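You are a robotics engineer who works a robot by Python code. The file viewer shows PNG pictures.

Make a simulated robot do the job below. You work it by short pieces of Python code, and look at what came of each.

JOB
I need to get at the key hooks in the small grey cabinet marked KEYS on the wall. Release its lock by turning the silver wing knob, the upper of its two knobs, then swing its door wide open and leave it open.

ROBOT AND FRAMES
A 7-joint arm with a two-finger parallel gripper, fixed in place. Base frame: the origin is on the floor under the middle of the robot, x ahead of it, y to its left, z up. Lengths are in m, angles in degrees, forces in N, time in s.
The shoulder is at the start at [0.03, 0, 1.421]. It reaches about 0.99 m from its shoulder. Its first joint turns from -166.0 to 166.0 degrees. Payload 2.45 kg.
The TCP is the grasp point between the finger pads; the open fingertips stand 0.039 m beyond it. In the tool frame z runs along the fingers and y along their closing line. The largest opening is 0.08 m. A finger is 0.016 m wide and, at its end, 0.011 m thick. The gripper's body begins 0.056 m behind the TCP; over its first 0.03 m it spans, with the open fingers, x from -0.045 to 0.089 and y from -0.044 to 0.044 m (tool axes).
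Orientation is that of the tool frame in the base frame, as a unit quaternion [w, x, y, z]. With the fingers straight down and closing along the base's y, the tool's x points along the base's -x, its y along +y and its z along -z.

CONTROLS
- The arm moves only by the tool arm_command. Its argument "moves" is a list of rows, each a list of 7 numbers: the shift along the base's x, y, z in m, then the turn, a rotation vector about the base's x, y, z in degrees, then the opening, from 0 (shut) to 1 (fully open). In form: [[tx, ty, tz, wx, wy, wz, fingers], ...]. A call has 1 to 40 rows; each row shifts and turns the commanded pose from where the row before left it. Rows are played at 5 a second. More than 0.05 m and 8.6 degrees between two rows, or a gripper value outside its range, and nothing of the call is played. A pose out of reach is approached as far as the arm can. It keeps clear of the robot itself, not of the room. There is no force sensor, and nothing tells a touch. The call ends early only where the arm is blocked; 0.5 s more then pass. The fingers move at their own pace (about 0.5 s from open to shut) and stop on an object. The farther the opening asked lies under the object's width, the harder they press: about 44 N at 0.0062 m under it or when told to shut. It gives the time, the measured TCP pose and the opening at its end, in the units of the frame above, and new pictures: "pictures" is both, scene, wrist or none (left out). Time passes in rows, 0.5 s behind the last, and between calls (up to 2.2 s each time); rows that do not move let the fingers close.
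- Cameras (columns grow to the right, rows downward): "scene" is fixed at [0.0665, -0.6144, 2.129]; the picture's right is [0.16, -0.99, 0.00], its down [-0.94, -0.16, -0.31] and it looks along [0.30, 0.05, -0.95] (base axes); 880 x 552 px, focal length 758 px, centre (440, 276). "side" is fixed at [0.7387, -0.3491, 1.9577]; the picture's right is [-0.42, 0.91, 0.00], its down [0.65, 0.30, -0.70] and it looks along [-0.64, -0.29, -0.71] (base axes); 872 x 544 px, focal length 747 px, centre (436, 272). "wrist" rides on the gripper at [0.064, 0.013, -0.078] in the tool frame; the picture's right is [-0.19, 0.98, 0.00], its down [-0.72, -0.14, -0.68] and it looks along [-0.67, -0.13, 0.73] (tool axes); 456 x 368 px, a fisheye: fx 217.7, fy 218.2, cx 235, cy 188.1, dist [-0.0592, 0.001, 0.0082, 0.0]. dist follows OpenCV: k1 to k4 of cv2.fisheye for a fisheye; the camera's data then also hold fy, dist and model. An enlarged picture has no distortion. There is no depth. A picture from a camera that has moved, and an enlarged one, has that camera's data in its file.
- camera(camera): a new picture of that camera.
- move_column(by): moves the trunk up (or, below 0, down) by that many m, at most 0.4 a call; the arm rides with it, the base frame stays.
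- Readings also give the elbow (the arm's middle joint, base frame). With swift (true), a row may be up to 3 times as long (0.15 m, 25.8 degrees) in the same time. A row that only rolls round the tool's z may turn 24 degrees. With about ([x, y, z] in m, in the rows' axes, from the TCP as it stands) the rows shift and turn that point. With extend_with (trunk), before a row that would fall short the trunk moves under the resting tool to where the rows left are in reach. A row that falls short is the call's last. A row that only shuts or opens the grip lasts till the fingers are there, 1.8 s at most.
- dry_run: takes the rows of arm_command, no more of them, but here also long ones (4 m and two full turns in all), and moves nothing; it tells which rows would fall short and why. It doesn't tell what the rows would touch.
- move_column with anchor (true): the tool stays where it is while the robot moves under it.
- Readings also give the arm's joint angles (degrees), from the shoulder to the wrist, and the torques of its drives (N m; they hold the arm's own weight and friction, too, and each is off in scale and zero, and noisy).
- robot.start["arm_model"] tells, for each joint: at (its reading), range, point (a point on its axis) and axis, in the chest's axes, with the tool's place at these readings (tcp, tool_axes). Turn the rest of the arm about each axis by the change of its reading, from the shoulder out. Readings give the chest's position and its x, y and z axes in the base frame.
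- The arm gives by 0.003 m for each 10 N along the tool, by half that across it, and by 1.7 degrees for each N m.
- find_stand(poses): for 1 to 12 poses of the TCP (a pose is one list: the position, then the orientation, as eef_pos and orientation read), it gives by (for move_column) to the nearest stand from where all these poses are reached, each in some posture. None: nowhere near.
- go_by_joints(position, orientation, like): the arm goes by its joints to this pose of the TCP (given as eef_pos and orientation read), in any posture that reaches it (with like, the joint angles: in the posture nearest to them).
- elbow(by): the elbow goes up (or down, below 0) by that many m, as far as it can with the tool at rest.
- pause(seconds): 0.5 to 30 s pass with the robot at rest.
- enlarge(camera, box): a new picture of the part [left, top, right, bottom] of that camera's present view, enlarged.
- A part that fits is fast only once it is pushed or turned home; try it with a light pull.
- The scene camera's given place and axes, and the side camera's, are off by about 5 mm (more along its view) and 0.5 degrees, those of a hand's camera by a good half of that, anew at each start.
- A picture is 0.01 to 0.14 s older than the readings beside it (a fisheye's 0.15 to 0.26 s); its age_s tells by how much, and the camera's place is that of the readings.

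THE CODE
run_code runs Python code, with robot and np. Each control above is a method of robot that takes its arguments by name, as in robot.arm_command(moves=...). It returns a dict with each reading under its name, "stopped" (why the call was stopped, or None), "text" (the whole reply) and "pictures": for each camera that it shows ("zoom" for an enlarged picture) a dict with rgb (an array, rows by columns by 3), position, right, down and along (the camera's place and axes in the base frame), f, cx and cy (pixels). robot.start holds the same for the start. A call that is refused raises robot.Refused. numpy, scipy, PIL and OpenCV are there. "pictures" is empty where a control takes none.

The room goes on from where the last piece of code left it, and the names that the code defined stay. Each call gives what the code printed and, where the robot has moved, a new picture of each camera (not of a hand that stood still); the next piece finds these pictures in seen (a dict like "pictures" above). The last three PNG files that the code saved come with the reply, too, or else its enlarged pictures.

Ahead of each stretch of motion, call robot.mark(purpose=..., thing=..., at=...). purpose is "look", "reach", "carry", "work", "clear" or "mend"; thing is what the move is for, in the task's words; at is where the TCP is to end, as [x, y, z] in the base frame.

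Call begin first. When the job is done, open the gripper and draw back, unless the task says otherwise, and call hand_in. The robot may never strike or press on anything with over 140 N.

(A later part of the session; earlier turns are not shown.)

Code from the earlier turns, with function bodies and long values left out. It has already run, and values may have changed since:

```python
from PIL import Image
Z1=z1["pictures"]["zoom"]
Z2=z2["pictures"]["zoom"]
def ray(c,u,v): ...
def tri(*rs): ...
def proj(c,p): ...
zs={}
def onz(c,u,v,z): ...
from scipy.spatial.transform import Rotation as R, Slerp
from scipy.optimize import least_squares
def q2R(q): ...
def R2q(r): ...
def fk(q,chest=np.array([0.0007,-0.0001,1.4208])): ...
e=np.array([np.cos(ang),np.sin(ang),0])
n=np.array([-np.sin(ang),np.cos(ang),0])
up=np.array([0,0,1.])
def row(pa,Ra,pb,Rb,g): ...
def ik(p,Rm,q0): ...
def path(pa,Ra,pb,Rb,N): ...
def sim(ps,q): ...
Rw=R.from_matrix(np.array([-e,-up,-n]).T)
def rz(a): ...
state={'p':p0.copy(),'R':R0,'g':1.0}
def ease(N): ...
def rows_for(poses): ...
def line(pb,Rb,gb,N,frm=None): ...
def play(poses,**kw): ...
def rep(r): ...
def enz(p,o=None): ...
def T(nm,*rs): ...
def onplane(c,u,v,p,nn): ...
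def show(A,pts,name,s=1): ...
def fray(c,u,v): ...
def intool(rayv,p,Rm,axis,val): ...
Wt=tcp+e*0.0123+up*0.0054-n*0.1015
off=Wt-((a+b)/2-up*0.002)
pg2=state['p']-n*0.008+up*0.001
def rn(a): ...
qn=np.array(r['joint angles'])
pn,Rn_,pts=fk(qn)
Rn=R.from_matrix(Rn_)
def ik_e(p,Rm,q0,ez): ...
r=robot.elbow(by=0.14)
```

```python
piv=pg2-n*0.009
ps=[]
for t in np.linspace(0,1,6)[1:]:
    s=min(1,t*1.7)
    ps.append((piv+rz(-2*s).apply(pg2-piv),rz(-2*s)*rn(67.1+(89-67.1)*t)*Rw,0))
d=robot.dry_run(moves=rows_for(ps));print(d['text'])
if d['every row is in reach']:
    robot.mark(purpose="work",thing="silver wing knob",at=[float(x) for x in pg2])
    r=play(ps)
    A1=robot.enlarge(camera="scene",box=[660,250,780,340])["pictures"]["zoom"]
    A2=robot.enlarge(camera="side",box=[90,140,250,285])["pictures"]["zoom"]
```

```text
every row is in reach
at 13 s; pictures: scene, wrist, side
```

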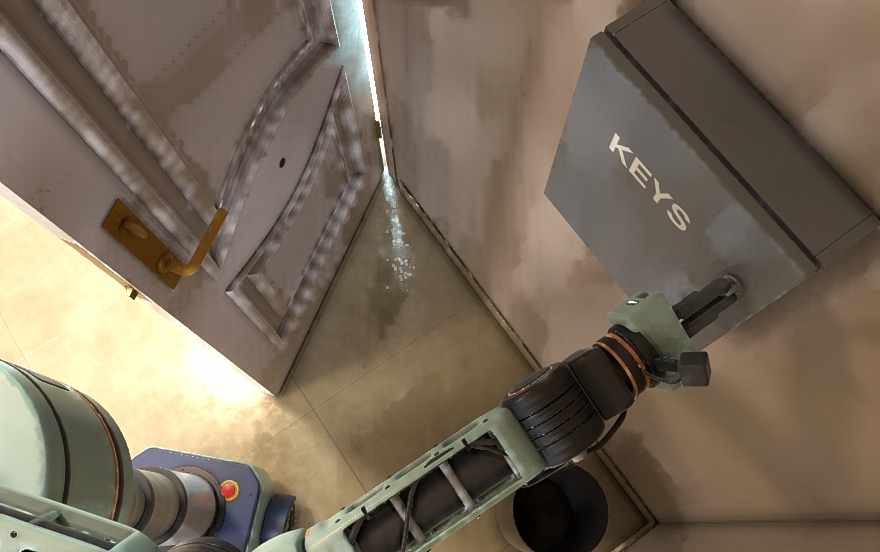

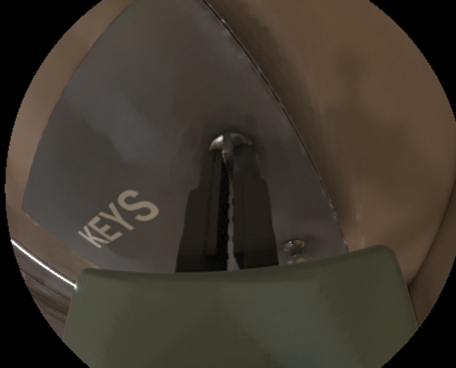

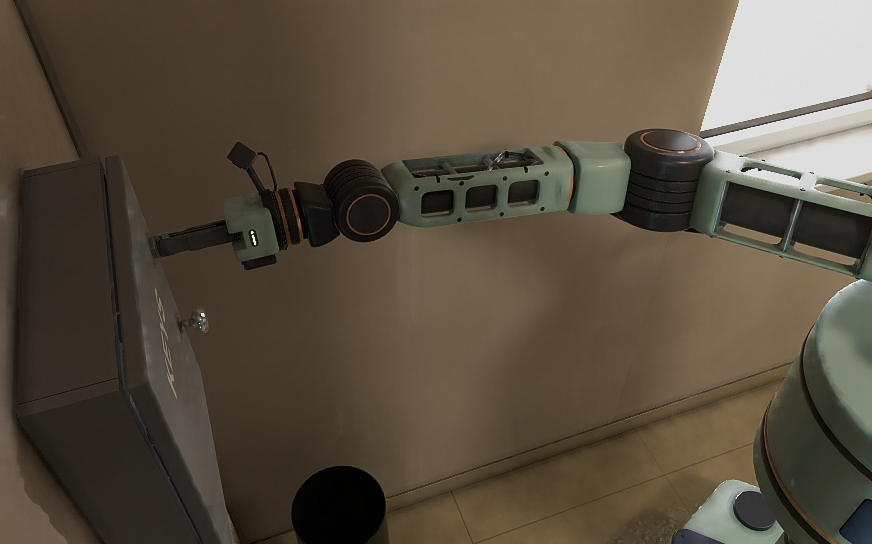

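```python
print(repr(d['every row is in reach']))
def ok(ps):
    t=robot.dry_run(moves=rows_for(ps))['text'];print(t);return t.startswith('every row is in reach')
robot.mark(purpose="work",thing="silver wing knob",at=[float(x) for x in pg2])
r=play(ps)
A1=robot.enlarge(camera="scene",box=[660,250,780,340])["pictures"]["zoom"]
A2=robot.enlarge(camera="side",box=[90,140,250,285])["pictures"]["zoom"]
```

```text
''
time: 15.0
eef_pos: [0.3282, -0.8427, 1.4095]
orientation: [0.275, 0.645, -0.285, 0.653]
finger_gap: 0.0044
joint angles: [106.3, 94.4, 95.2, 61.1, -125.4, 2.4, -150.0]
joint torques: [-1.32, -30.38, 9.19, 0.99, 0.06, -1.03, -0.06]
elbow: [-0.0446, -0.3988, 1.3962]
joints allow a turn about the tool's z of: [360.0, -60.0]
trunk travel left (down, up): [-0.454, 0.086]
chest position: [0.0004, 0.0007, 1.4243]
chest axes: [[1.0, 0.0, 0.0002], [0.0, 1.0, -0.0001], [-0.0002, 0.0001, 1.0]]
err pos (e,n,z) mm [-0.6744  3.0102  0.    ] rot (e,n,z) [-0.2742  0.0064  0.8237]
at 15 s; pictures: scene, wrist, side, 075_zoom.png, 076_zoom.png
```

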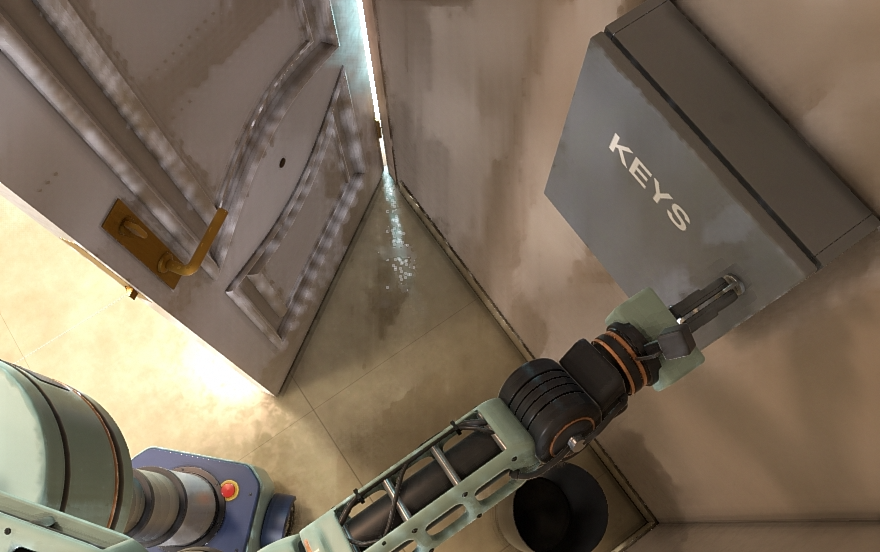

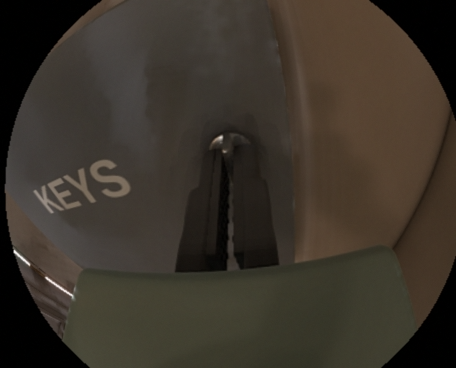

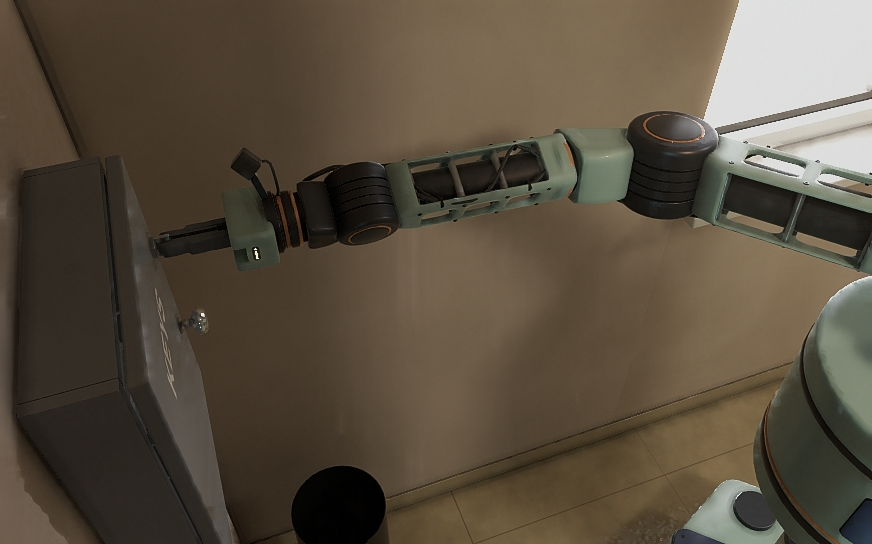

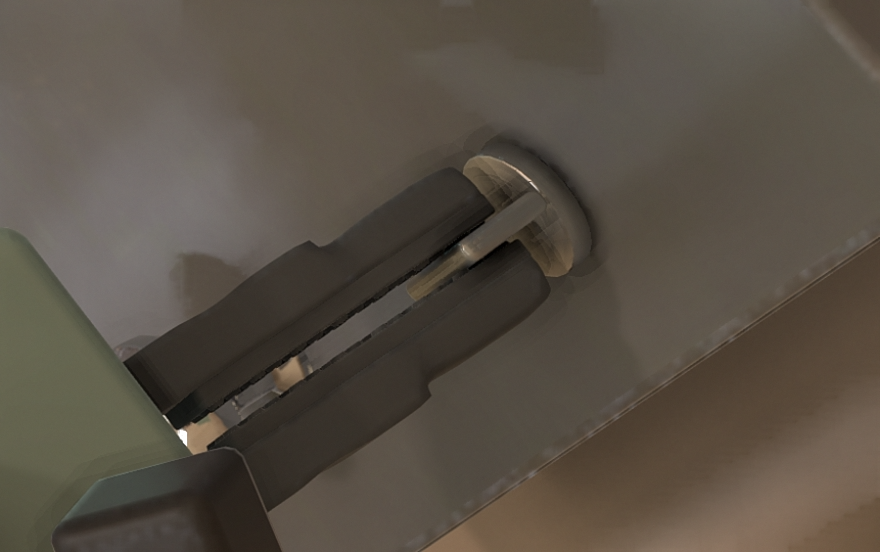

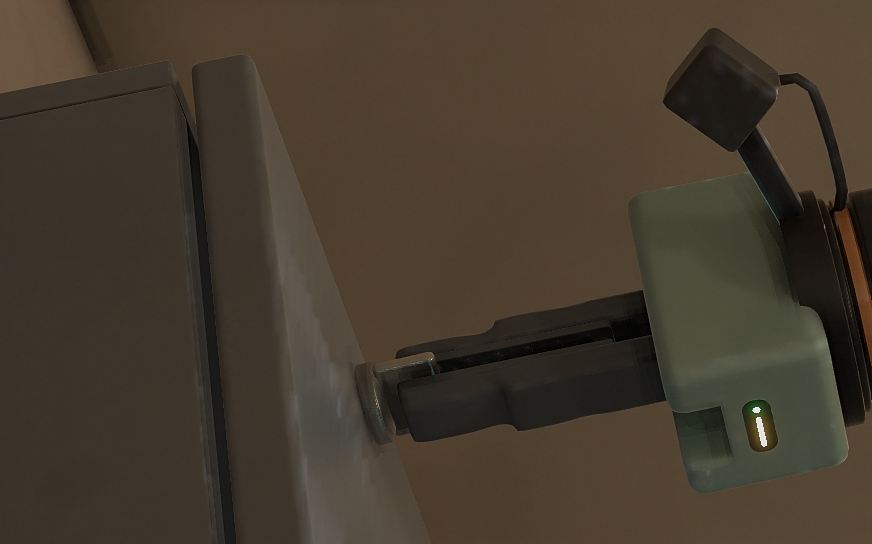

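```python
from scipy.interpolate import CubicSpline, PchipInterpolator
Kc,er=tri(ray(Z1,275,367),ray(Z2,515,410));print(Kc,er)
Kt=Kc+off;print('knob',Kt,enz(Kt,Wt))
pk=Kt+n*0.018
pa,Ra=state['p'].copy(),state['R']
dk=pk-pa;print(enz(pk,pa))
sl=Slerp([0,1],R.concatenate([Ra,Rw]))
N=18
ts=np.linspace(0,1,N+1)[1:]
def ss(x): x=np.clip(x,0,1);return x*x*(3-2*x)
fn=PchipInterpolator([0,0.1,0.25,0.45,0.72,0.88,1],[0,0.014,0.044,0.062,0.060,0.028,dk@n])
ps=[(pa,Ra,0.18)]
for t in ts:
    s=ss((t-0.12)/0.72)
    sr=np.clip((t-0.13)/0.68,0,1)
    ps.append((pa+n*float(fn(t))+(dk-n*(dk@n))*s,sl(sr),0.18+(0.68-0.18)*ss((t-0.1)/0.5)))
rr=np.array(rows_for(ps));print(np.linalg.norm(rr[:,:3],axis=1).max(),np.linalg.norm(rr[:,3:6],axis=1).max())
for p_,R_,g_ in ps: print(enz(p_,Kt).round(0),round(g_,2),round(float(np.degrees((R_*Rw.inv()).as_rotvec())@n)))
ok(ps)
```

```text
[ 0.3286 -0.8464  1.2845] [0.0005, 0.0005]
knob [ 0.3379 -0.8382  1.2916] [   9.7089    1.8934 -116.8595]
[   9.3948   17.3989 -117.8595]
0.014695118412235014 7.272692708204471
[ -9.   1. 118.] 0.18 89
[ -9.   8. 118.] 0.18 89
[ -9.  17. 118.] 0.18 89
[ -9.  28. 116.] 0.2 84
[ -9.  40. 111.] 0.26 77
[ -8.  48. 103.] 0.32 70
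[-7. 55. 93.] 0.41 62
[-6. 60. 81.] 0.49 55
[-5. 63. 68.] 0.56 48
[-4. 63. 54.] 0.63 41
[-3. 62. 41.] 0.67 33
[-2. 62. 28.] 0.68 26
[-1. 61. 17.] 0.68 19
[-1. 61.  8.] 0.68 11
[-0. 52.  2.] 0.68 4
[-0. 38.  0.] 0.68 0
[ 0. 28.  0.] 0.68 0
[ 0. 22.  0.] 0.68 0
[ 0. 18.  0.] 0.68 0
every row is in reach
at 15 s; pictures: scene, wrist, side
```

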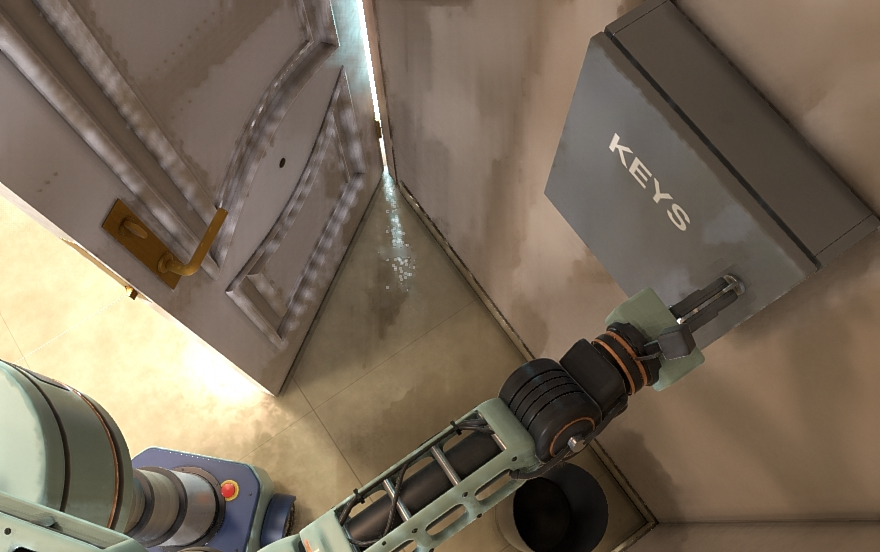

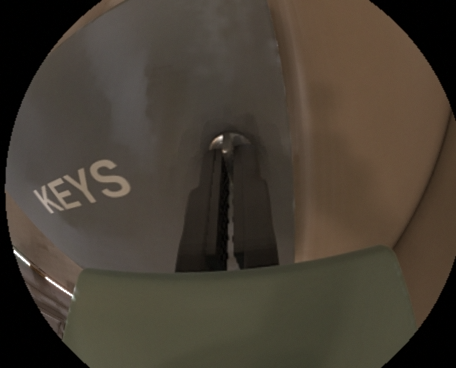

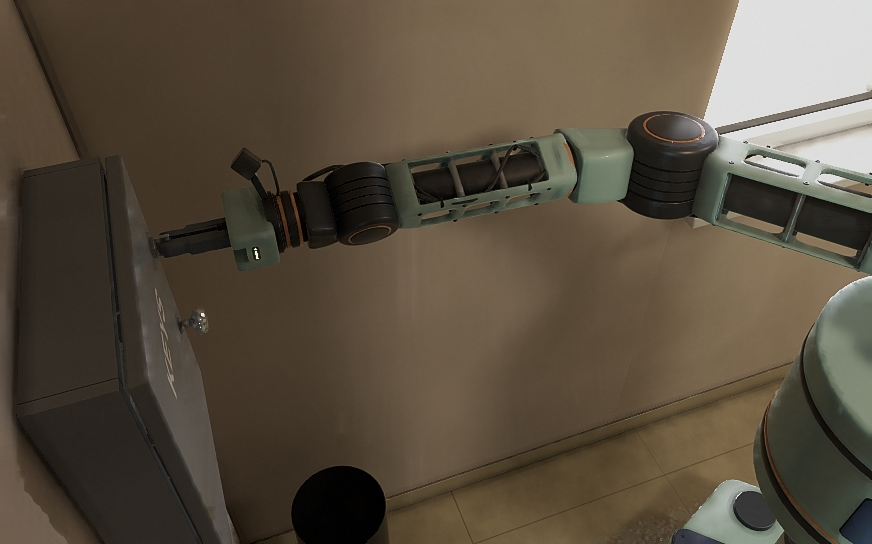

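```python
Hf=np.array([0.5284,-0.6847,0])+off*[1,1,0]
Ht=Hf-n*0.010
print(Ht)
def yaw_of(a): # hand's yaw as the door opens
    return -float(np.interp(a,[0,60,100,110],[0,4,11,17]))
def doorpose(a,Hh,K0,dz=0.018,g=0.0):
    kp=Hh+rz(-a).apply(K0-Hh);Rm=rz(yaw_of(a))*Rw
    return (kp-Rm.as_matrix()[:,2]*dz,Rm,g)
sw=[doorpose(a,Ht,Kt) for a in range(6,109,6)]
ok(ps+sw)
dA=np.array([0.321,-0.1165]);dB=np.array([1.052,-0.2776])
def dseg(p):
    t=np.clip((p[:2]-dA)@(dB-dA)/((dB-dA)@(dB-dA)),0,1);return np.linalg.norm(p[:2]-dA-t*(dB-dA))
q=r['joint angles']
for i,(p_,R_,g_) in enumerate(ps+sw):
    q,er=ik(p_,R_,q);P=fk(q)[2]
    if i>=len(ps)-1 and i%2==0:
        print((i-len(ps)+1)*6,q.round(0),round(er,1),'elb',P[3].round(2),'wr',P[5].round(3),'clear',round(min(dseg(P[3]+(P[5]-P[3])*t) for t in np.linspace(0,1,10)),3))
```

```text
[ 0.5447 -0.6837  0.    ]
every row is in reach
0 [ 104.  116.  116.   62.  -92.   10. -123.] 0.0 elb [-0.03 -0.37  1.26] wr [ 0.182 -0.68   1.292] clear 0.431
12 [ 114.  118.  109.   78. -132.   11.  -80.] 0.0 elb [-0.08 -0.35  1.24] wr [ 0.157 -0.632  1.292] clear 0.459
24 [ 123.  118.  102.   91. -160.   15.  -49.] 0.0 elb [-0.13 -0.33  1.24] wr [ 0.142 -0.578  1.292] clear 0.461
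36 [ 129.  118.   98.  102. -164.   21.  -44.] 11.7 elb [-0.16 -0.31  1.24] wr [ 0.132 -0.529  1.301] clear 0.443
48 [ 133.  118.   96.  112. -164.   27.  -43.] 27.5 elb [-0.18 -0.29  1.23] wr [ 0.131 -0.481  1.313] clear 0.41
60 [ 134.  118.   94.  120. -164.   34.  -41.] 44.4 elb [-0.19 -0.29  1.23] wr [ 0.142 -0.436  1.327] clear 0.366
72 [ 132.  118.   95.  126. -164.   44.  -40.] 66.4 elb [-0.18 -0.29  1.23] wr [ 0.165 -0.394  1.346] clear 0.318
84 [ 126.  118.   97.  130. -164.   55.  -38.] 88.3 elb [-0.15 -0.31  1.23] wr [ 0.199 -0.358  1.366] clear 0.271
96 [ 118.  118.  100.  131. -164.   65.  -36.] 109.0 elb [-0.1  -0.34  1.24] wr [ 0.243 -0.331  1.384] clear 0.228
108 [  38.   49.    1.  126. -156.   85.   87.] 0.0 elb [ 0.29 -0.2   1.66] wr [ 0.355 -0.245  1.292] clear 0.089
at 15 s; pictures: scene, wrist, side
```

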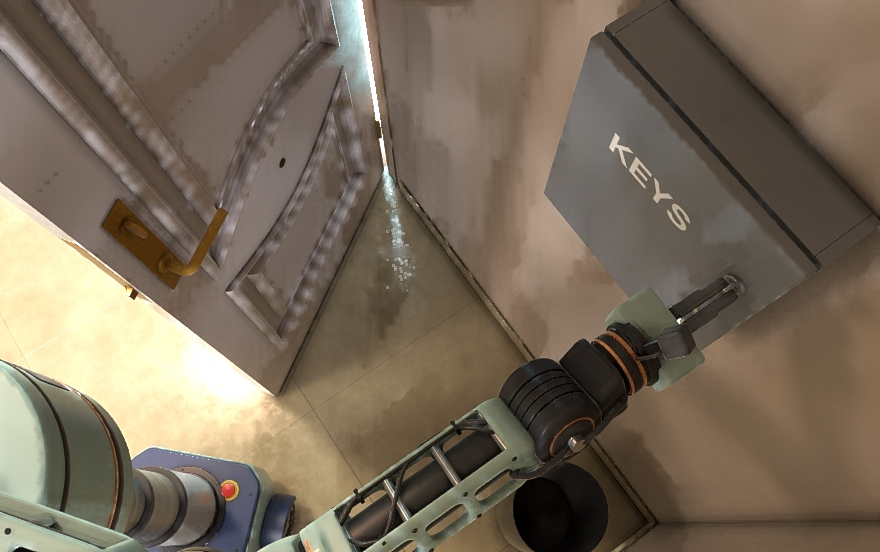

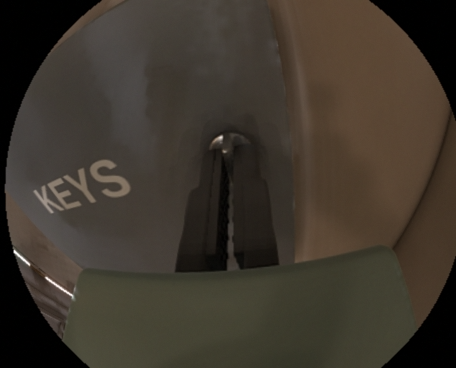

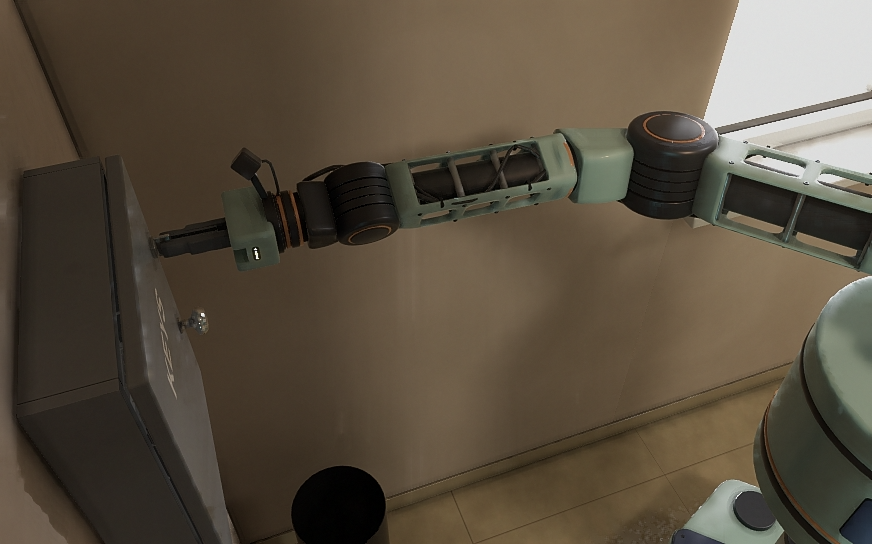

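```python
def make(yb,pb):
    out=[(pa,Ra,0.18)]
    for t in ts:
        s=ss((t-0.12)/0.72);sr=np.clip((t-0.13)/0.68,0,1)
        bump=ss(t/0.3)*(1-ss((t-0.45)/0.45))
        D=rz(yb*bump)*R.from_rotvec(e*np.radians(pb*bump))
        p_=pa+n*float(fn(t))+(dk-n*(dk@n))*s
        tip=p_-n*0.015
        out.append((tip+D.apply(p_-tip),D*sl(sr),0.18+(0.68-0.18)*ss((t-0.1)/0.5)))
    return out
for yb,pb in [(8,0),(12,0),(12,-4),(15,-4)]:
    pp=make(yb,pb);print(yb,pb)
    rr=np.array(rows_for(pp));print(np.linalg.norm(rr[:,:3],axis=1).max(),np.linalg.norm(rr[:,3:6],axis=1).max())
    ok(pp+sw)
    q=r['joint angles']
    for i,(p_,R_,g_) in enumerate(pp+sw):
        q,er=ik(p_,R_,q);P=fk(q)[2]
        if (i<len(pp) and i%3==0) or (i>len(pp) and (i-len(pp)+1)%6==0):
            print('  ',i,q.round(0),round(er,1),'elb',P[3].round(2),'clear',round(min(dseg(P[3]+(P[5]-P[3])*t) for t in np.linspace(0,1,10)),3))
```

```text
8 0
0.014696513089668815 7.576978285398952
every row is in reach
   0 [ 106.   95.   97.   61. -127.    4. -150.] 0.0 elb [-0.04 -0.4   1.39] clear 0.46
   3 [ 110.   88.   85.   65. -120.   -5. -141.] 0.0 elb [-0.07 -0.39  1.43] clear 0.482
   6 [ 113.   85.   76.   69. -113.  -13. -120.] 0.0 elb [-0.1  -0.39  1.45] clear 0.494
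   9 [ 114.   87.   74.   71. -107.  -15. -106.] 0.0 elb [-0.1  -0.39  1.43] clear 0.497
   12 [ 115.   95.   80.   72.  -96.  -11. -104.] 0.0 elb [-0.1  -0.38  1.38] clear 0.494
   15 [ 111.  100.   85.   67.  -83.   -8. -105.] 0.0 elb [-0.08 -0.39  1.35] clear 0.478
   18 [108.  99.  84.  62. -89.  -9. -96.] 0.0 elb [-0.05 -0.39  1.36] clear 0.465
   24 [ 122.   82.   64.  103.  -41.  -37. -130.] 0.0 elb [-0.16 -0.36  1.46] clear 0.444
   30 [ 118.   79.   61.  127.  -24.  -64. -147.] 0.0 elb [-0.13 -0.37  1.48] clear 0.275
   36 [  93.   87.   67.  126.   -9.  -95. -159.] 0.0 elb [ 0.04 -0.41  1.43] clear 0.118
12 0
0.01469570320987016 7.916502983741784
every row is in reach
   0 [ 106.   95.   97.   61. -127.    4. -150.] 0.0 elb [-0.04 -0.4   1.39] clear 0.46
   3 [ 110.   84.   78.   64. -121.  -11. -133.] 0.0 elb [-0.07 -0.39  1.45] clear 0.478
   6 [ 111.   81.   68.   66. -117.  -21. -109.] 0.0 elb [-0.08 -0.39  1.47] clear 0.486
   9 [ 112.   83.   66.   67. -112.  -23.  -95.] 0.0 elb [-0.09 -0.39  1.46] clear 0.49
   12 [ 113.   90.   73.   70. -100.  -16.  -93.] 0.0 elb [-0.1  -0.39  1.41] clear 0.494
   15 [ 111.   97.   81.   67.  -83.  -11. -100.] 0.0 elb [-0.08 -0.39  1.37] clear 0.479
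   18 [107.  97.  80.  62. -86. -12. -95.] 0.0 elb [-0.05 -0.4   1.37] clear 0.466
   24 [ 122.   81.   63.  103.  -41.  -37. -129.] 0.0 elb [-0.15 -0.36  1.47] clear 0.444
   30 [ 118.   78.   61.  127.  -25.  -65. -146.] 0.0 elb [-0.13 -0.37  1.49] clear 0.275
   36 [  93.   86.   67.  126.   -9.  -95. -158.] 0.0 elb [ 0.05 -0.41  1.44] clear 0.118
12 -4
0.014673831440238618 8.129068019990564
every row is in reach
   0 [ 106.   95.   97.   61. -127.    4. -150.] 0.0 elb [-0.04 -0.4   1.39] clear 0.46
   3 [ 110.   87.   82.   63. -122.  -11. -136.] 0.0 elb [-0.07 -0.39  1.44] clear 0.48
   6 [ 112.   85.   73.   66. -118.  -22. -113.] 0.0 elb [-0.09 -0.39  1.45] clear 0.491
   9 [ 113.   87.   70.   67. -113.  -24.  -98.] 0.0 elb [-0.09 -0.39  1.43] clear 0.494
   12 [ 114.   92.   75.   70. -103.  -17.  -94.] 0.0 elb [-0.1  -0.39  1.39] clear 0.494
   15 [ 111.   99.   84.   67.  -85.  -10. -101.] 0.0 elb [-0.08 -0.39  1.35] clear 0.478
   18 [108.  98.  83.  62. -88. -10. -96.] 0.0 elb [-0.05 -0.39  1.36] clear 0.465
   24 [ 122.   82.   64.  103.  -41.  -37. -130.] 0.0 elb [-0.16 -0.36  1.46] clear 0.444
   30 [ 118.   78.   61.  127.  -24.  -64. -146.] 0.0 elb [-0.13 -0.37  1.48] clear 0.275
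   36 [  93.   86.   67.  126.   -9.  -95. -159.] 0.0 elb [ 0.05 -0.41  1.43] clear 0.118
15 -4
0.014672562937057201 8.478152402085396
every row is in reach
   0 [ 106.   95.   97.   61. -127.    4. -150.] 0.0 elb [-0.04 -0.4   1.39] clear 0.46
   3 [ 109.   85.   78.   62. -123.  -14. -132.] 0.0 elb [-0.07 -0.4   1.45] clear 0.477
   6 [ 111.   83.   69.   63. -121.  -27. -107.] 0.0 elb [-0.08 -0.39  1.46] clear 0.484
   9 [ 111.   85.   66.   64. -116.  -29.  -91.] 0.0 elb [-0.08 -0.39  1.44] clear 0.488
   12 [ 113.   90.   72.   68. -105.  -20.  -88.] 0.0 elb [-0.09 -0.39  1.41] clear 0.493
   15 [111.  97.  82.  67. -85. -11. -98.] 0.0 elb [-0.08 -0.39  1.36] clear 0.479
   18 [107.  97.  81.  62. -86. -11. -96.] 0.0 elb [-0.05 -0.4   1.37] clear 0.466
   24 [ 122.   81.   63.  103.  -41.  -37. -129.] 0.0 elb [-0.15 -0.36  1.47] clear 0.444
   30 [ 118.   78.   61.  127.  -24.  -65. -146.] 0.0 elb [-0.13 -0.37  1.49] clear 0.275
   36 [  93.   86.   67.  126.   -9.  -95. -159.] 0.0 elb [ 0.05 -0.41  1.43] clear 0.118
at 15 s; pictures: scene, wrist, side
```

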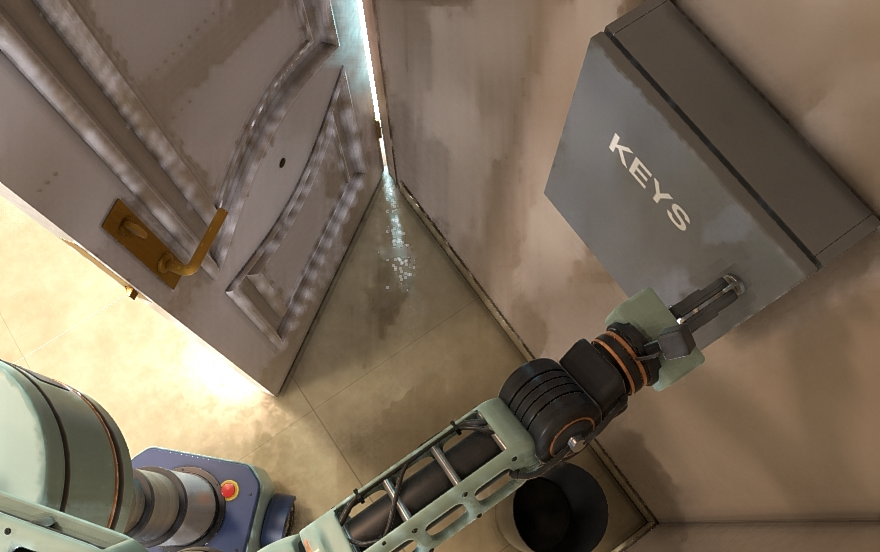

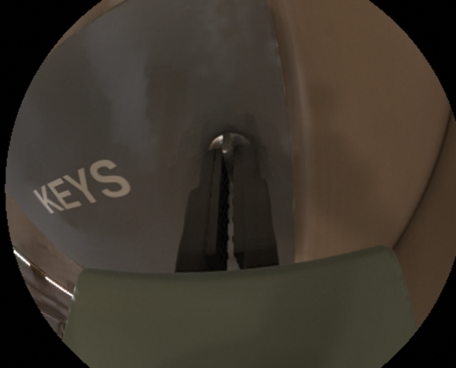

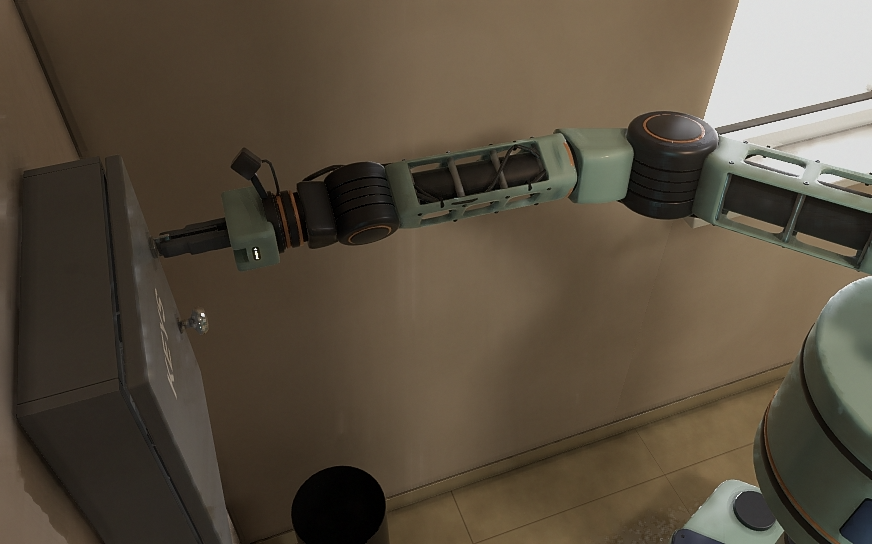

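```python
pp=make(9,0)
pp=pp[:-2]+[(Kt+n*0.023,Rw,0.68)]
robot.mark(purpose="clear",thing="silver wing knob",at=[float(x) for x in pa])
r=play(pp[:1])
robot.mark(purpose="reach",thing="round knob of the cabinet door",at=[float(x) for x in pp[-1][0]])
r=play(pp[1:])
A1=robot.enlarge(camera="scene",box=[630,255,770,355])["pictures"]["zoom"]
A2=robot.enlarge(camera="side",box=[120,220,300,360])["pictures"]["zoom"]
A3=robot.enlarge(camera="wrist",box=[150,80,320,250])["pictures"]["zoom"]
```

```text
time: 16.0
eef_pos: [0.3285, -0.8432, 1.4089]
orientation: [0.278, 0.644, -0.293, 0.649]
finger_gap: 0.0136
joint angles: [106.0, 95.9, 98.0, 61.4, -127.3, 4.9, -150.5]
joint torques: [-1.66, -31.64, 10.85, 2.6, 0.01, -1.69, -0.06]
elbow: [-0.0412, -0.3978, 1.3904]
joints allow a turn about the tool's z of: [360.0, -60.0]
trunk travel left (down, up): [-0.454, 0.086]
chest position: [0.0003, 0.0008, 1.4243]
chest axes: [[1.0, -0.0001, 0.0003], [0.0001, 1.0, -0.0002], [-0.0003, 0.0002, 1.0]]
err pos (e,n,z) mm [-0.8108  2.4433 -0.6   ] rot (e,n,z) [ 0.1104 -0.2803 -0.1523]
time: 19.8
eef_pos: [0.3196, -0.8206, 1.2904]
orientation: [-0.268, 0.267, -0.654, 0.655]
finger_gap: 0.0538
joint angles: [108.3, 97.1, 79.8, 63.7, -83.9, -12.4, -97.9]
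joint torques: [-0.64, -30.49, 10.32, 0.06, 0.06, -1.52, -0.05]
elbow: [-0.0603, -0.3928, 1.3703]
joints allow a turn about the tool's z of: [360.0, -180.0]
trunk travel left (down, up): [-0.454, 0.086]
chest position: [-0.0003, -0.0008, 1.428]
chest axes: [[1.0, -0.0001, -0.0001], [0.0001, 1.0, 0.0003], [0.0001, -0.0003, 1.0]]
err pos (e,n,z) mm [-0.713   2.4019 -1.2405] rot (e,n,z) [-0.1057 -0.0443 -0.0395]
at 20 s; pictures: scene, wrist, side, 089_zoom.png, 090_zoom.png, 091_zoom.png
```

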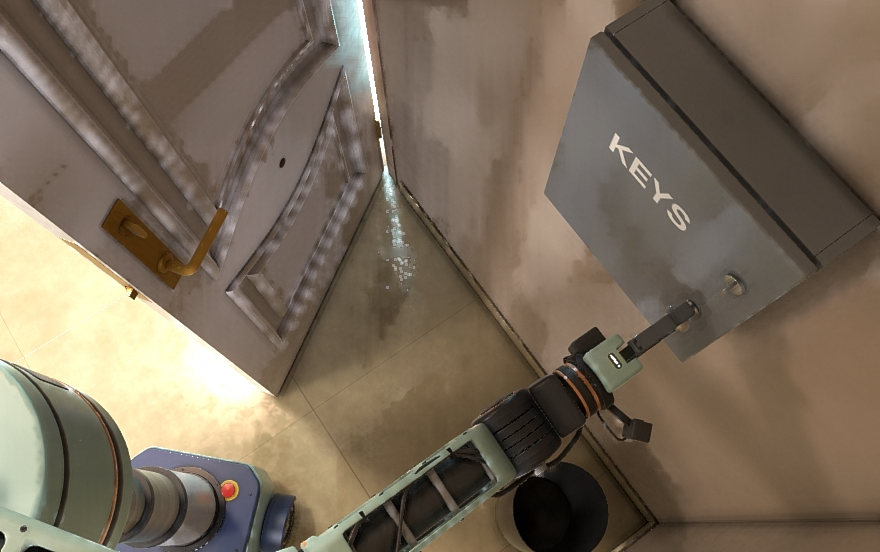

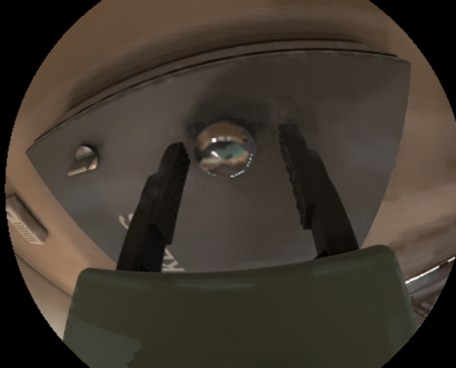

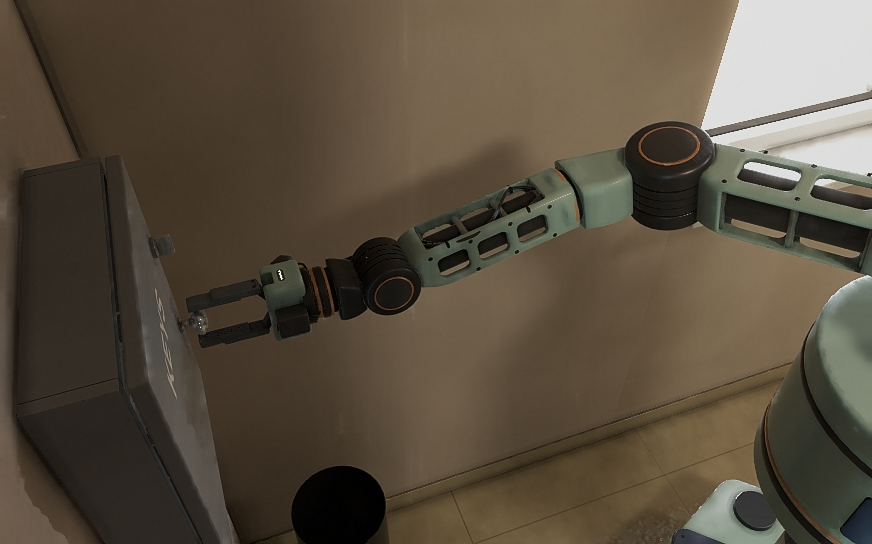

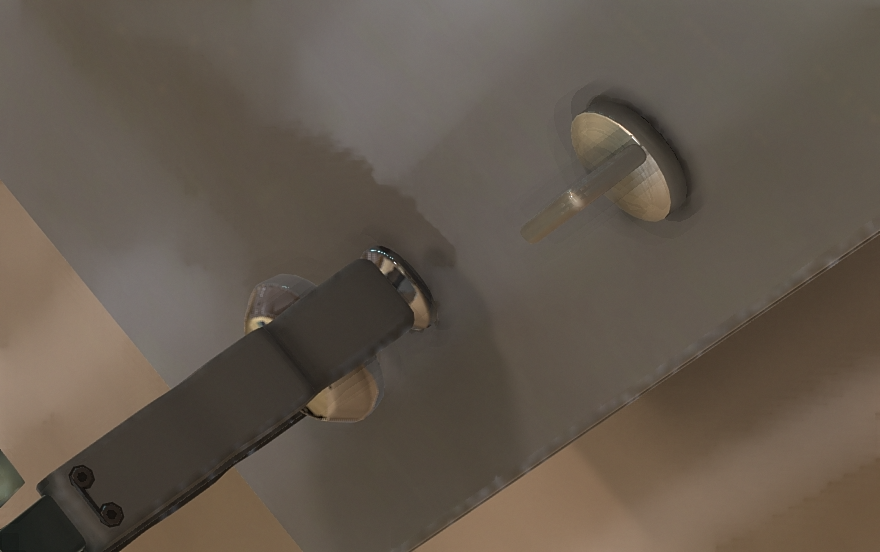

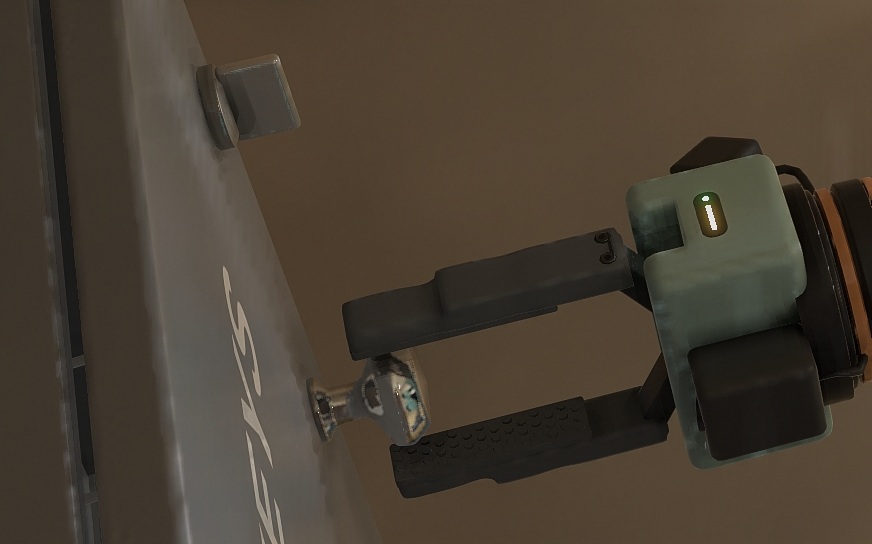

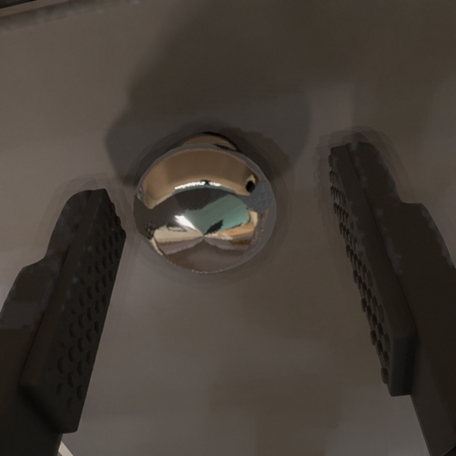

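```python
tcp=np.array(r['eef_pos']);Rt=q2R(r['orientation'])
print('knob in tool (model)',Rt.inv().apply(Kt-tcp)*1000)
print('tips', intool(ray(A3,105,188),tcp,Rt,0,0.008),intool(ray(A3,331,149),tcp,Rt,0,0.008))
for dz in (0.022,0.025,0.028):
    print(dz,'knob c',intool(ray(A3,205,208),tcp,Rt,2,dz),'L',intool(ray(A3,134,210),tcp,Rt,2,dz),'R',intool(ray(A3,276,205),tcp,Rt,2,dz),'T',intool(ray(A3,205,143),tcp,Rt,2,dz),'B',intool(ray(A3,205,273),tcp,Rt,2,dz))
ft=T('upper finger tip',ray(A1,392,289),ray(A2,347,325))
print('tip rel knob (cam frame)',enz(ft,Kc))
```

```text
knob in tool (model) [-0.7314 -1.1931 25.4037]
tips [  8.  -29.4  31. ] [ 8.  26.6 30.3]
0.022 knob c [ 3.1 -4.6 22. ] L [  5.8 -21.3  22. ] R [ 0.6 12.1 22. ] T [19.  -0.9 22. ] B [-16.6  -9.1  22. ]
0.025 knob c [ 1.2 -5.1 25. ] L [  4.  -22.3  25. ] R [-1.3 12.1 25. ] T [17.6 -1.4 25. ] B [-19.1  -9.7  25. ]
0.028 knob c [-0.7 -5.6 28. ] L [  2.2 -23.3  28. ] R [-3.2 12.  28. ] T [16.2 -1.8 28. ] B [-21.6 -10.4  28. ]
upper finger tip [ 0.3336 -0.8523  1.3167] rel tcp enz [-12.2 -32.4  26.3] [0.0004, 0.0004]
tip rel knob (cam frame) [-0.5697 -7.7431 32.1736]
at 20 s; pictures: none, as the robot has not moved
```

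```python
state['p']=tcp.copy()
K0=tcp-n*0.0250+up*0.004+e*0.0005
pk=K0+n*0.018
robot.mark(purpose="reach",thing="round knob of the cabinet door",at=[float(x) for x in pk])
r=play([(tcp+(pk-tcp)*0.6,Rw,0.6),(pk,Rw,0.5),(pk,Rw,0.0)])
gap0=r['finger_gap']
ps=[doorpose(a,Ht,K0) for a in (0.5,1.0,1.6)]
robot.mark(purpose="work",thing="cabinet door",at=[float(x) for x in ps[-1][0]])
r=play(ps)
A1=robot.enlarge(camera="scene",box=[750,205,880,305])["pictures"]["zoom"]
A2=robot.enlarge(camera="side",box=[120,220,300,360])["pictures"]["zoom"]
A3=robot.enlarge(camera="wrist",box=[150,80,320,250])["pictures"]["zoom"]
```

```text
time: 21.3
eef_pos: [0.3261, -0.8251, 1.2935]
orientation: [0.268, -0.267, 0.655, -0.654]
finger_gap: 0.0332
joint angles: [107.2, 96.5, 79.7, 62.2, -84.8, -12.2, -96.1]
joint torques: [0.51, -33.08, 11.68, -0.93, 0.13, -2.27, -0.09]
elbow: [-0.0518, -0.3961, 1.374]
joints allow a turn about the tool's z of: [270.0, -180.0]
trunk travel left (down, up): [-0.454, 0.086]
chest position: [0.0002, -0.0012, 1.428]
chest axes: [[1.0, 0.0, -0.0005], [0.0, 1.0, 0.0005], [0.0005, -0.0005, 1.0]]
err pos (e,n,z) mm [ 0.982  -0.7655 -0.9   ] rot (e,n,z) [ 0.0443 -0.1057 -0.0395]
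time: 22.4
eef_pos: [0.3248, -0.8219, 1.2941]
orientation: [0.265, -0.266, 0.656, -0.655]
finger_gap: 0.0332
joint angles: [107.9, 96.8, 80.1, 63.5, -80.4, -12.0, -101.1]
joint torques: [3.62, -33.16, 10.98, -1.48, 0.12, -2.3, -0.1]
elbow: [-0.0576, -0.3943, 1.3728]
joints allow a turn about the tool's z of: [360.0, -180.0]
trunk travel left (down, up): [-0.454, 0.086]
chest position: [0.0005, -0.0013, 1.4279]
chest axes: [[1.0, 0.0002, -0.0009], [-0.0002, 1.0, 0.0006], [0.0009, -0.0006, 1.0]]
err pos (e,n,z) mm [ 1.1838 -4.7075 -0.3   ] rot (e,n,z) [ 0.1057  0.0442 -0.2941]
at 22 s; pictures: scene, wrist, side, 095_zoom.png, 096_zoom.png, 097_zoom.png
```

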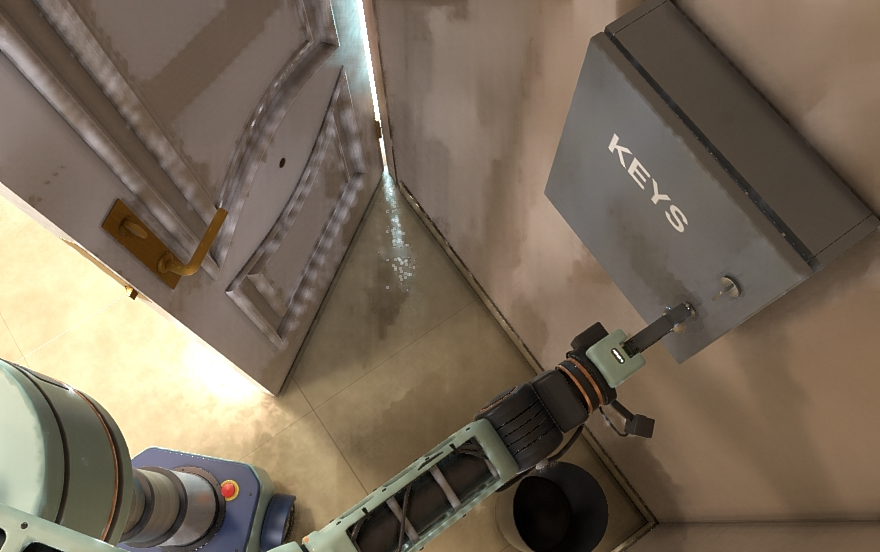

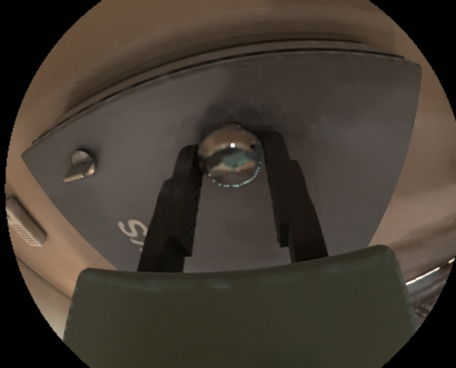

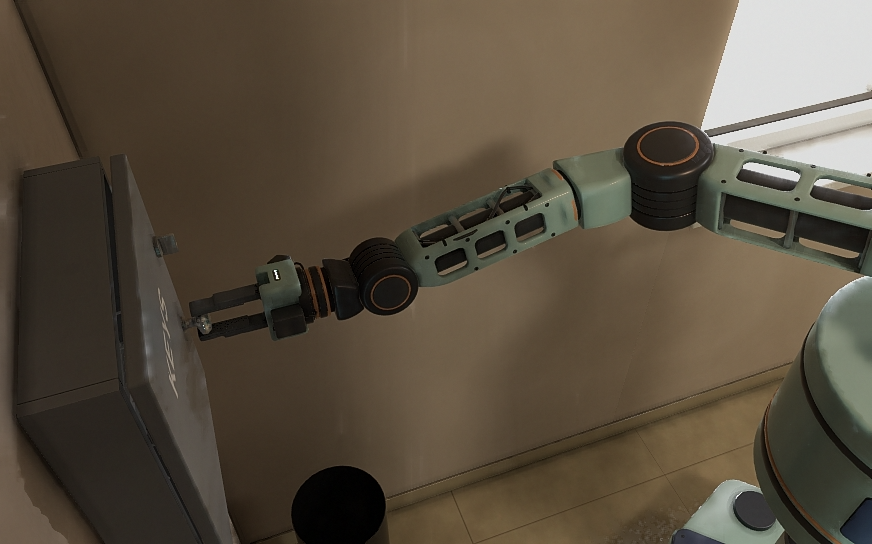

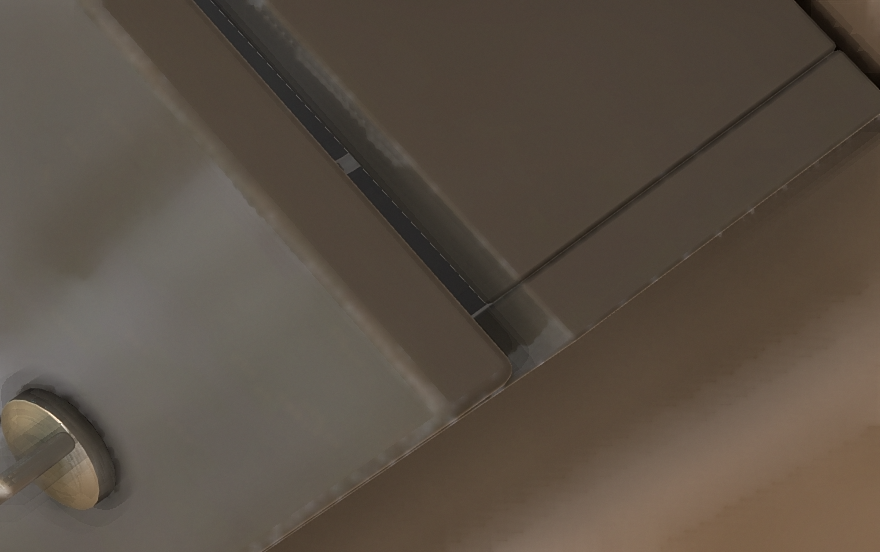

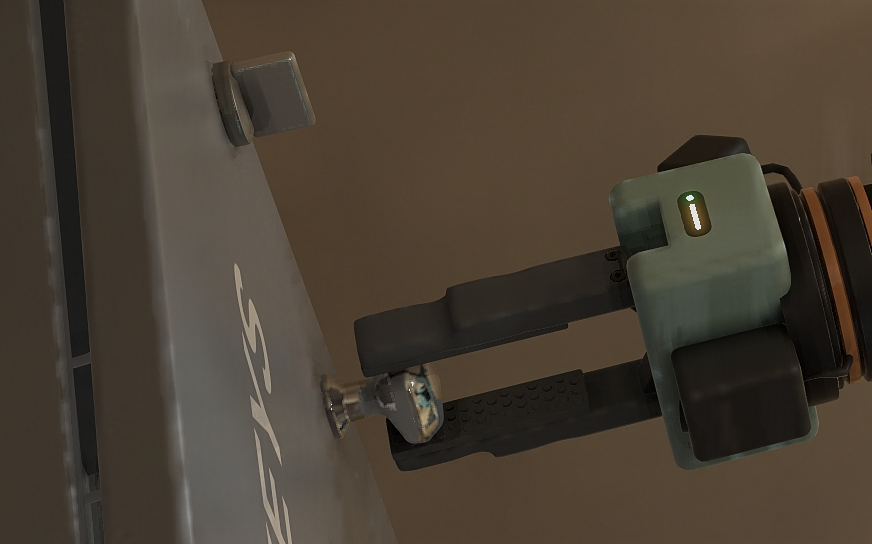

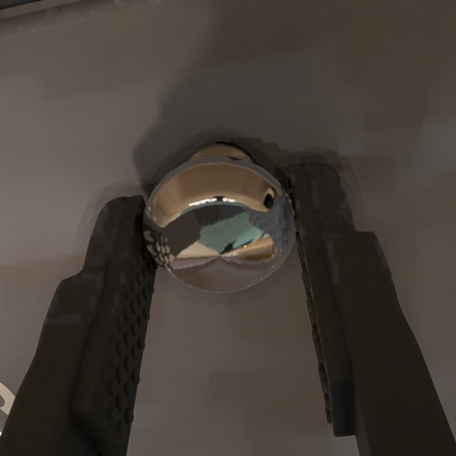

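```python
def bright(A,name,gam=0.55):
    Image.fromarray(np.clip((A['rgb']/255.)**gam*255,0,255).astype(np.uint8)).save(name)
B1=robot.enlarge(camera="side",box=[85,145,175,300])["pictures"]["zoom"];bright(B1,'b1.png')
B2=robot.enlarge(camera="wrist",box=[20,30,240,180])["pictures"]["zoom"];bright(B2,'b2.png')
B3=robot.enlarge(camera="scene",box=[680,120,830,290])["pictures"]["zoom"];bright(B3,'b3.png')
print(onz(zs['s_tr'],532,357,1.5024),onz(A1,511,372,1.5024))
```

```text
[ 0.3248 -0.9038  1.5024] [ 0.3218 -0.9006  1.5024]
at 22 s; pictures: b1.png, b2.png, b3.png
```

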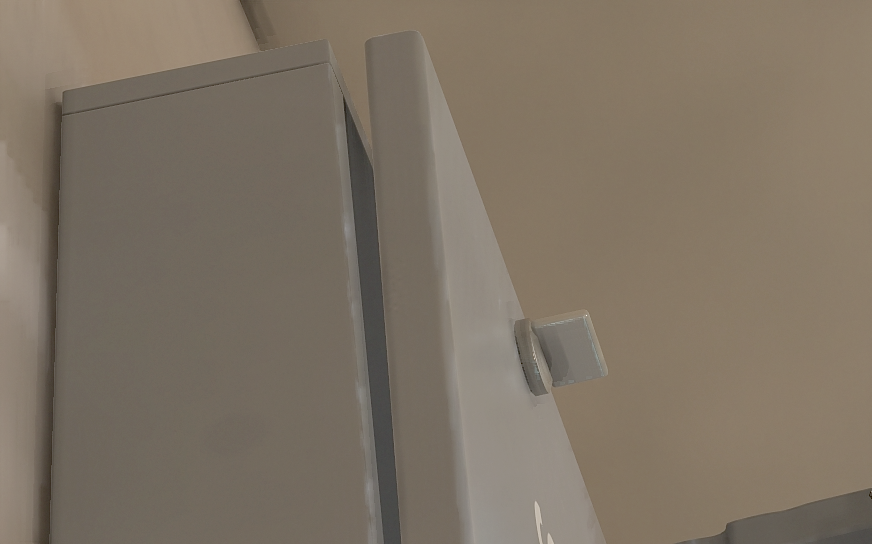

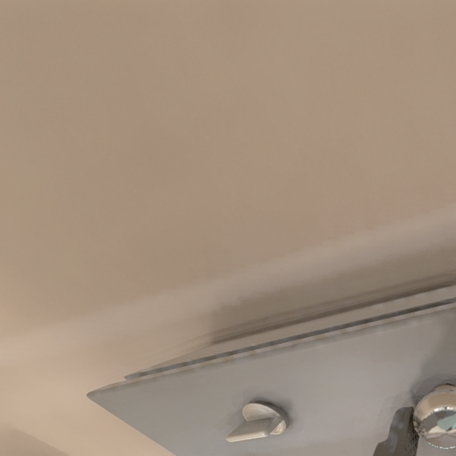

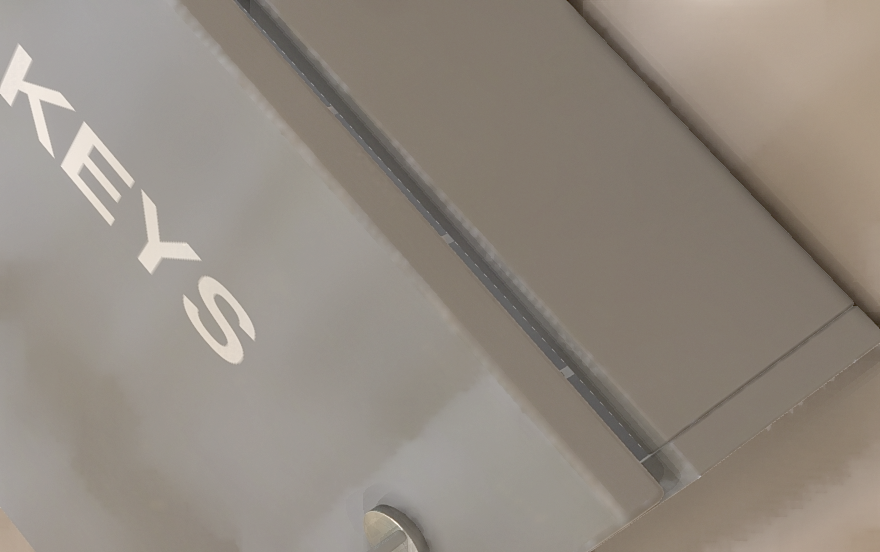

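```python
ps=[doorpose(a,Ht,K0) for a in (2.2,2.8)]
robot.mark(purpose="work",thing="cabinet door",at=[float(x) for x in ps[-1][0]])
r=play(ps)
A1=robot.enlarge(camera="scene",box=[750,205,880,305])["pictures"]["zoom"]
```

```text
time: 23.1
eef_pos: [0.321, -0.8181, 1.2938]
orientation: [-0.265, 0.265, -0.655, 0.656]
finger_gap: 0.0332
joint angles: [108.8, 96.6, 79.7, 65.1, -77.4, -12.5, -104.0]
joint torques: [4.21, -31.48, 10.45, -1.76, 0.03, -2.05, -0.12]
elbow: [-0.0631, -0.3921, 1.3747]
joints allow a turn about the tool's z of: [360.0, -180.0]
trunk travel left (down, up): [-0.454, 0.086]
chest position: [0.0005, -0.0012, 1.4279]
chest axes: [[1.0, 0.0001, -0.0009], [-0.0001, 1.0, 0.0005], [0.0009, -0.0005, 1.0]]
err pos (e,n,z) mm [ 0.171 -4.664 -0.6  ] rot (e,n,z) [-0.075   0.0308 -0.2892]
at 23 s; pictures: scene, wrist, side, 103_zoom.png
```

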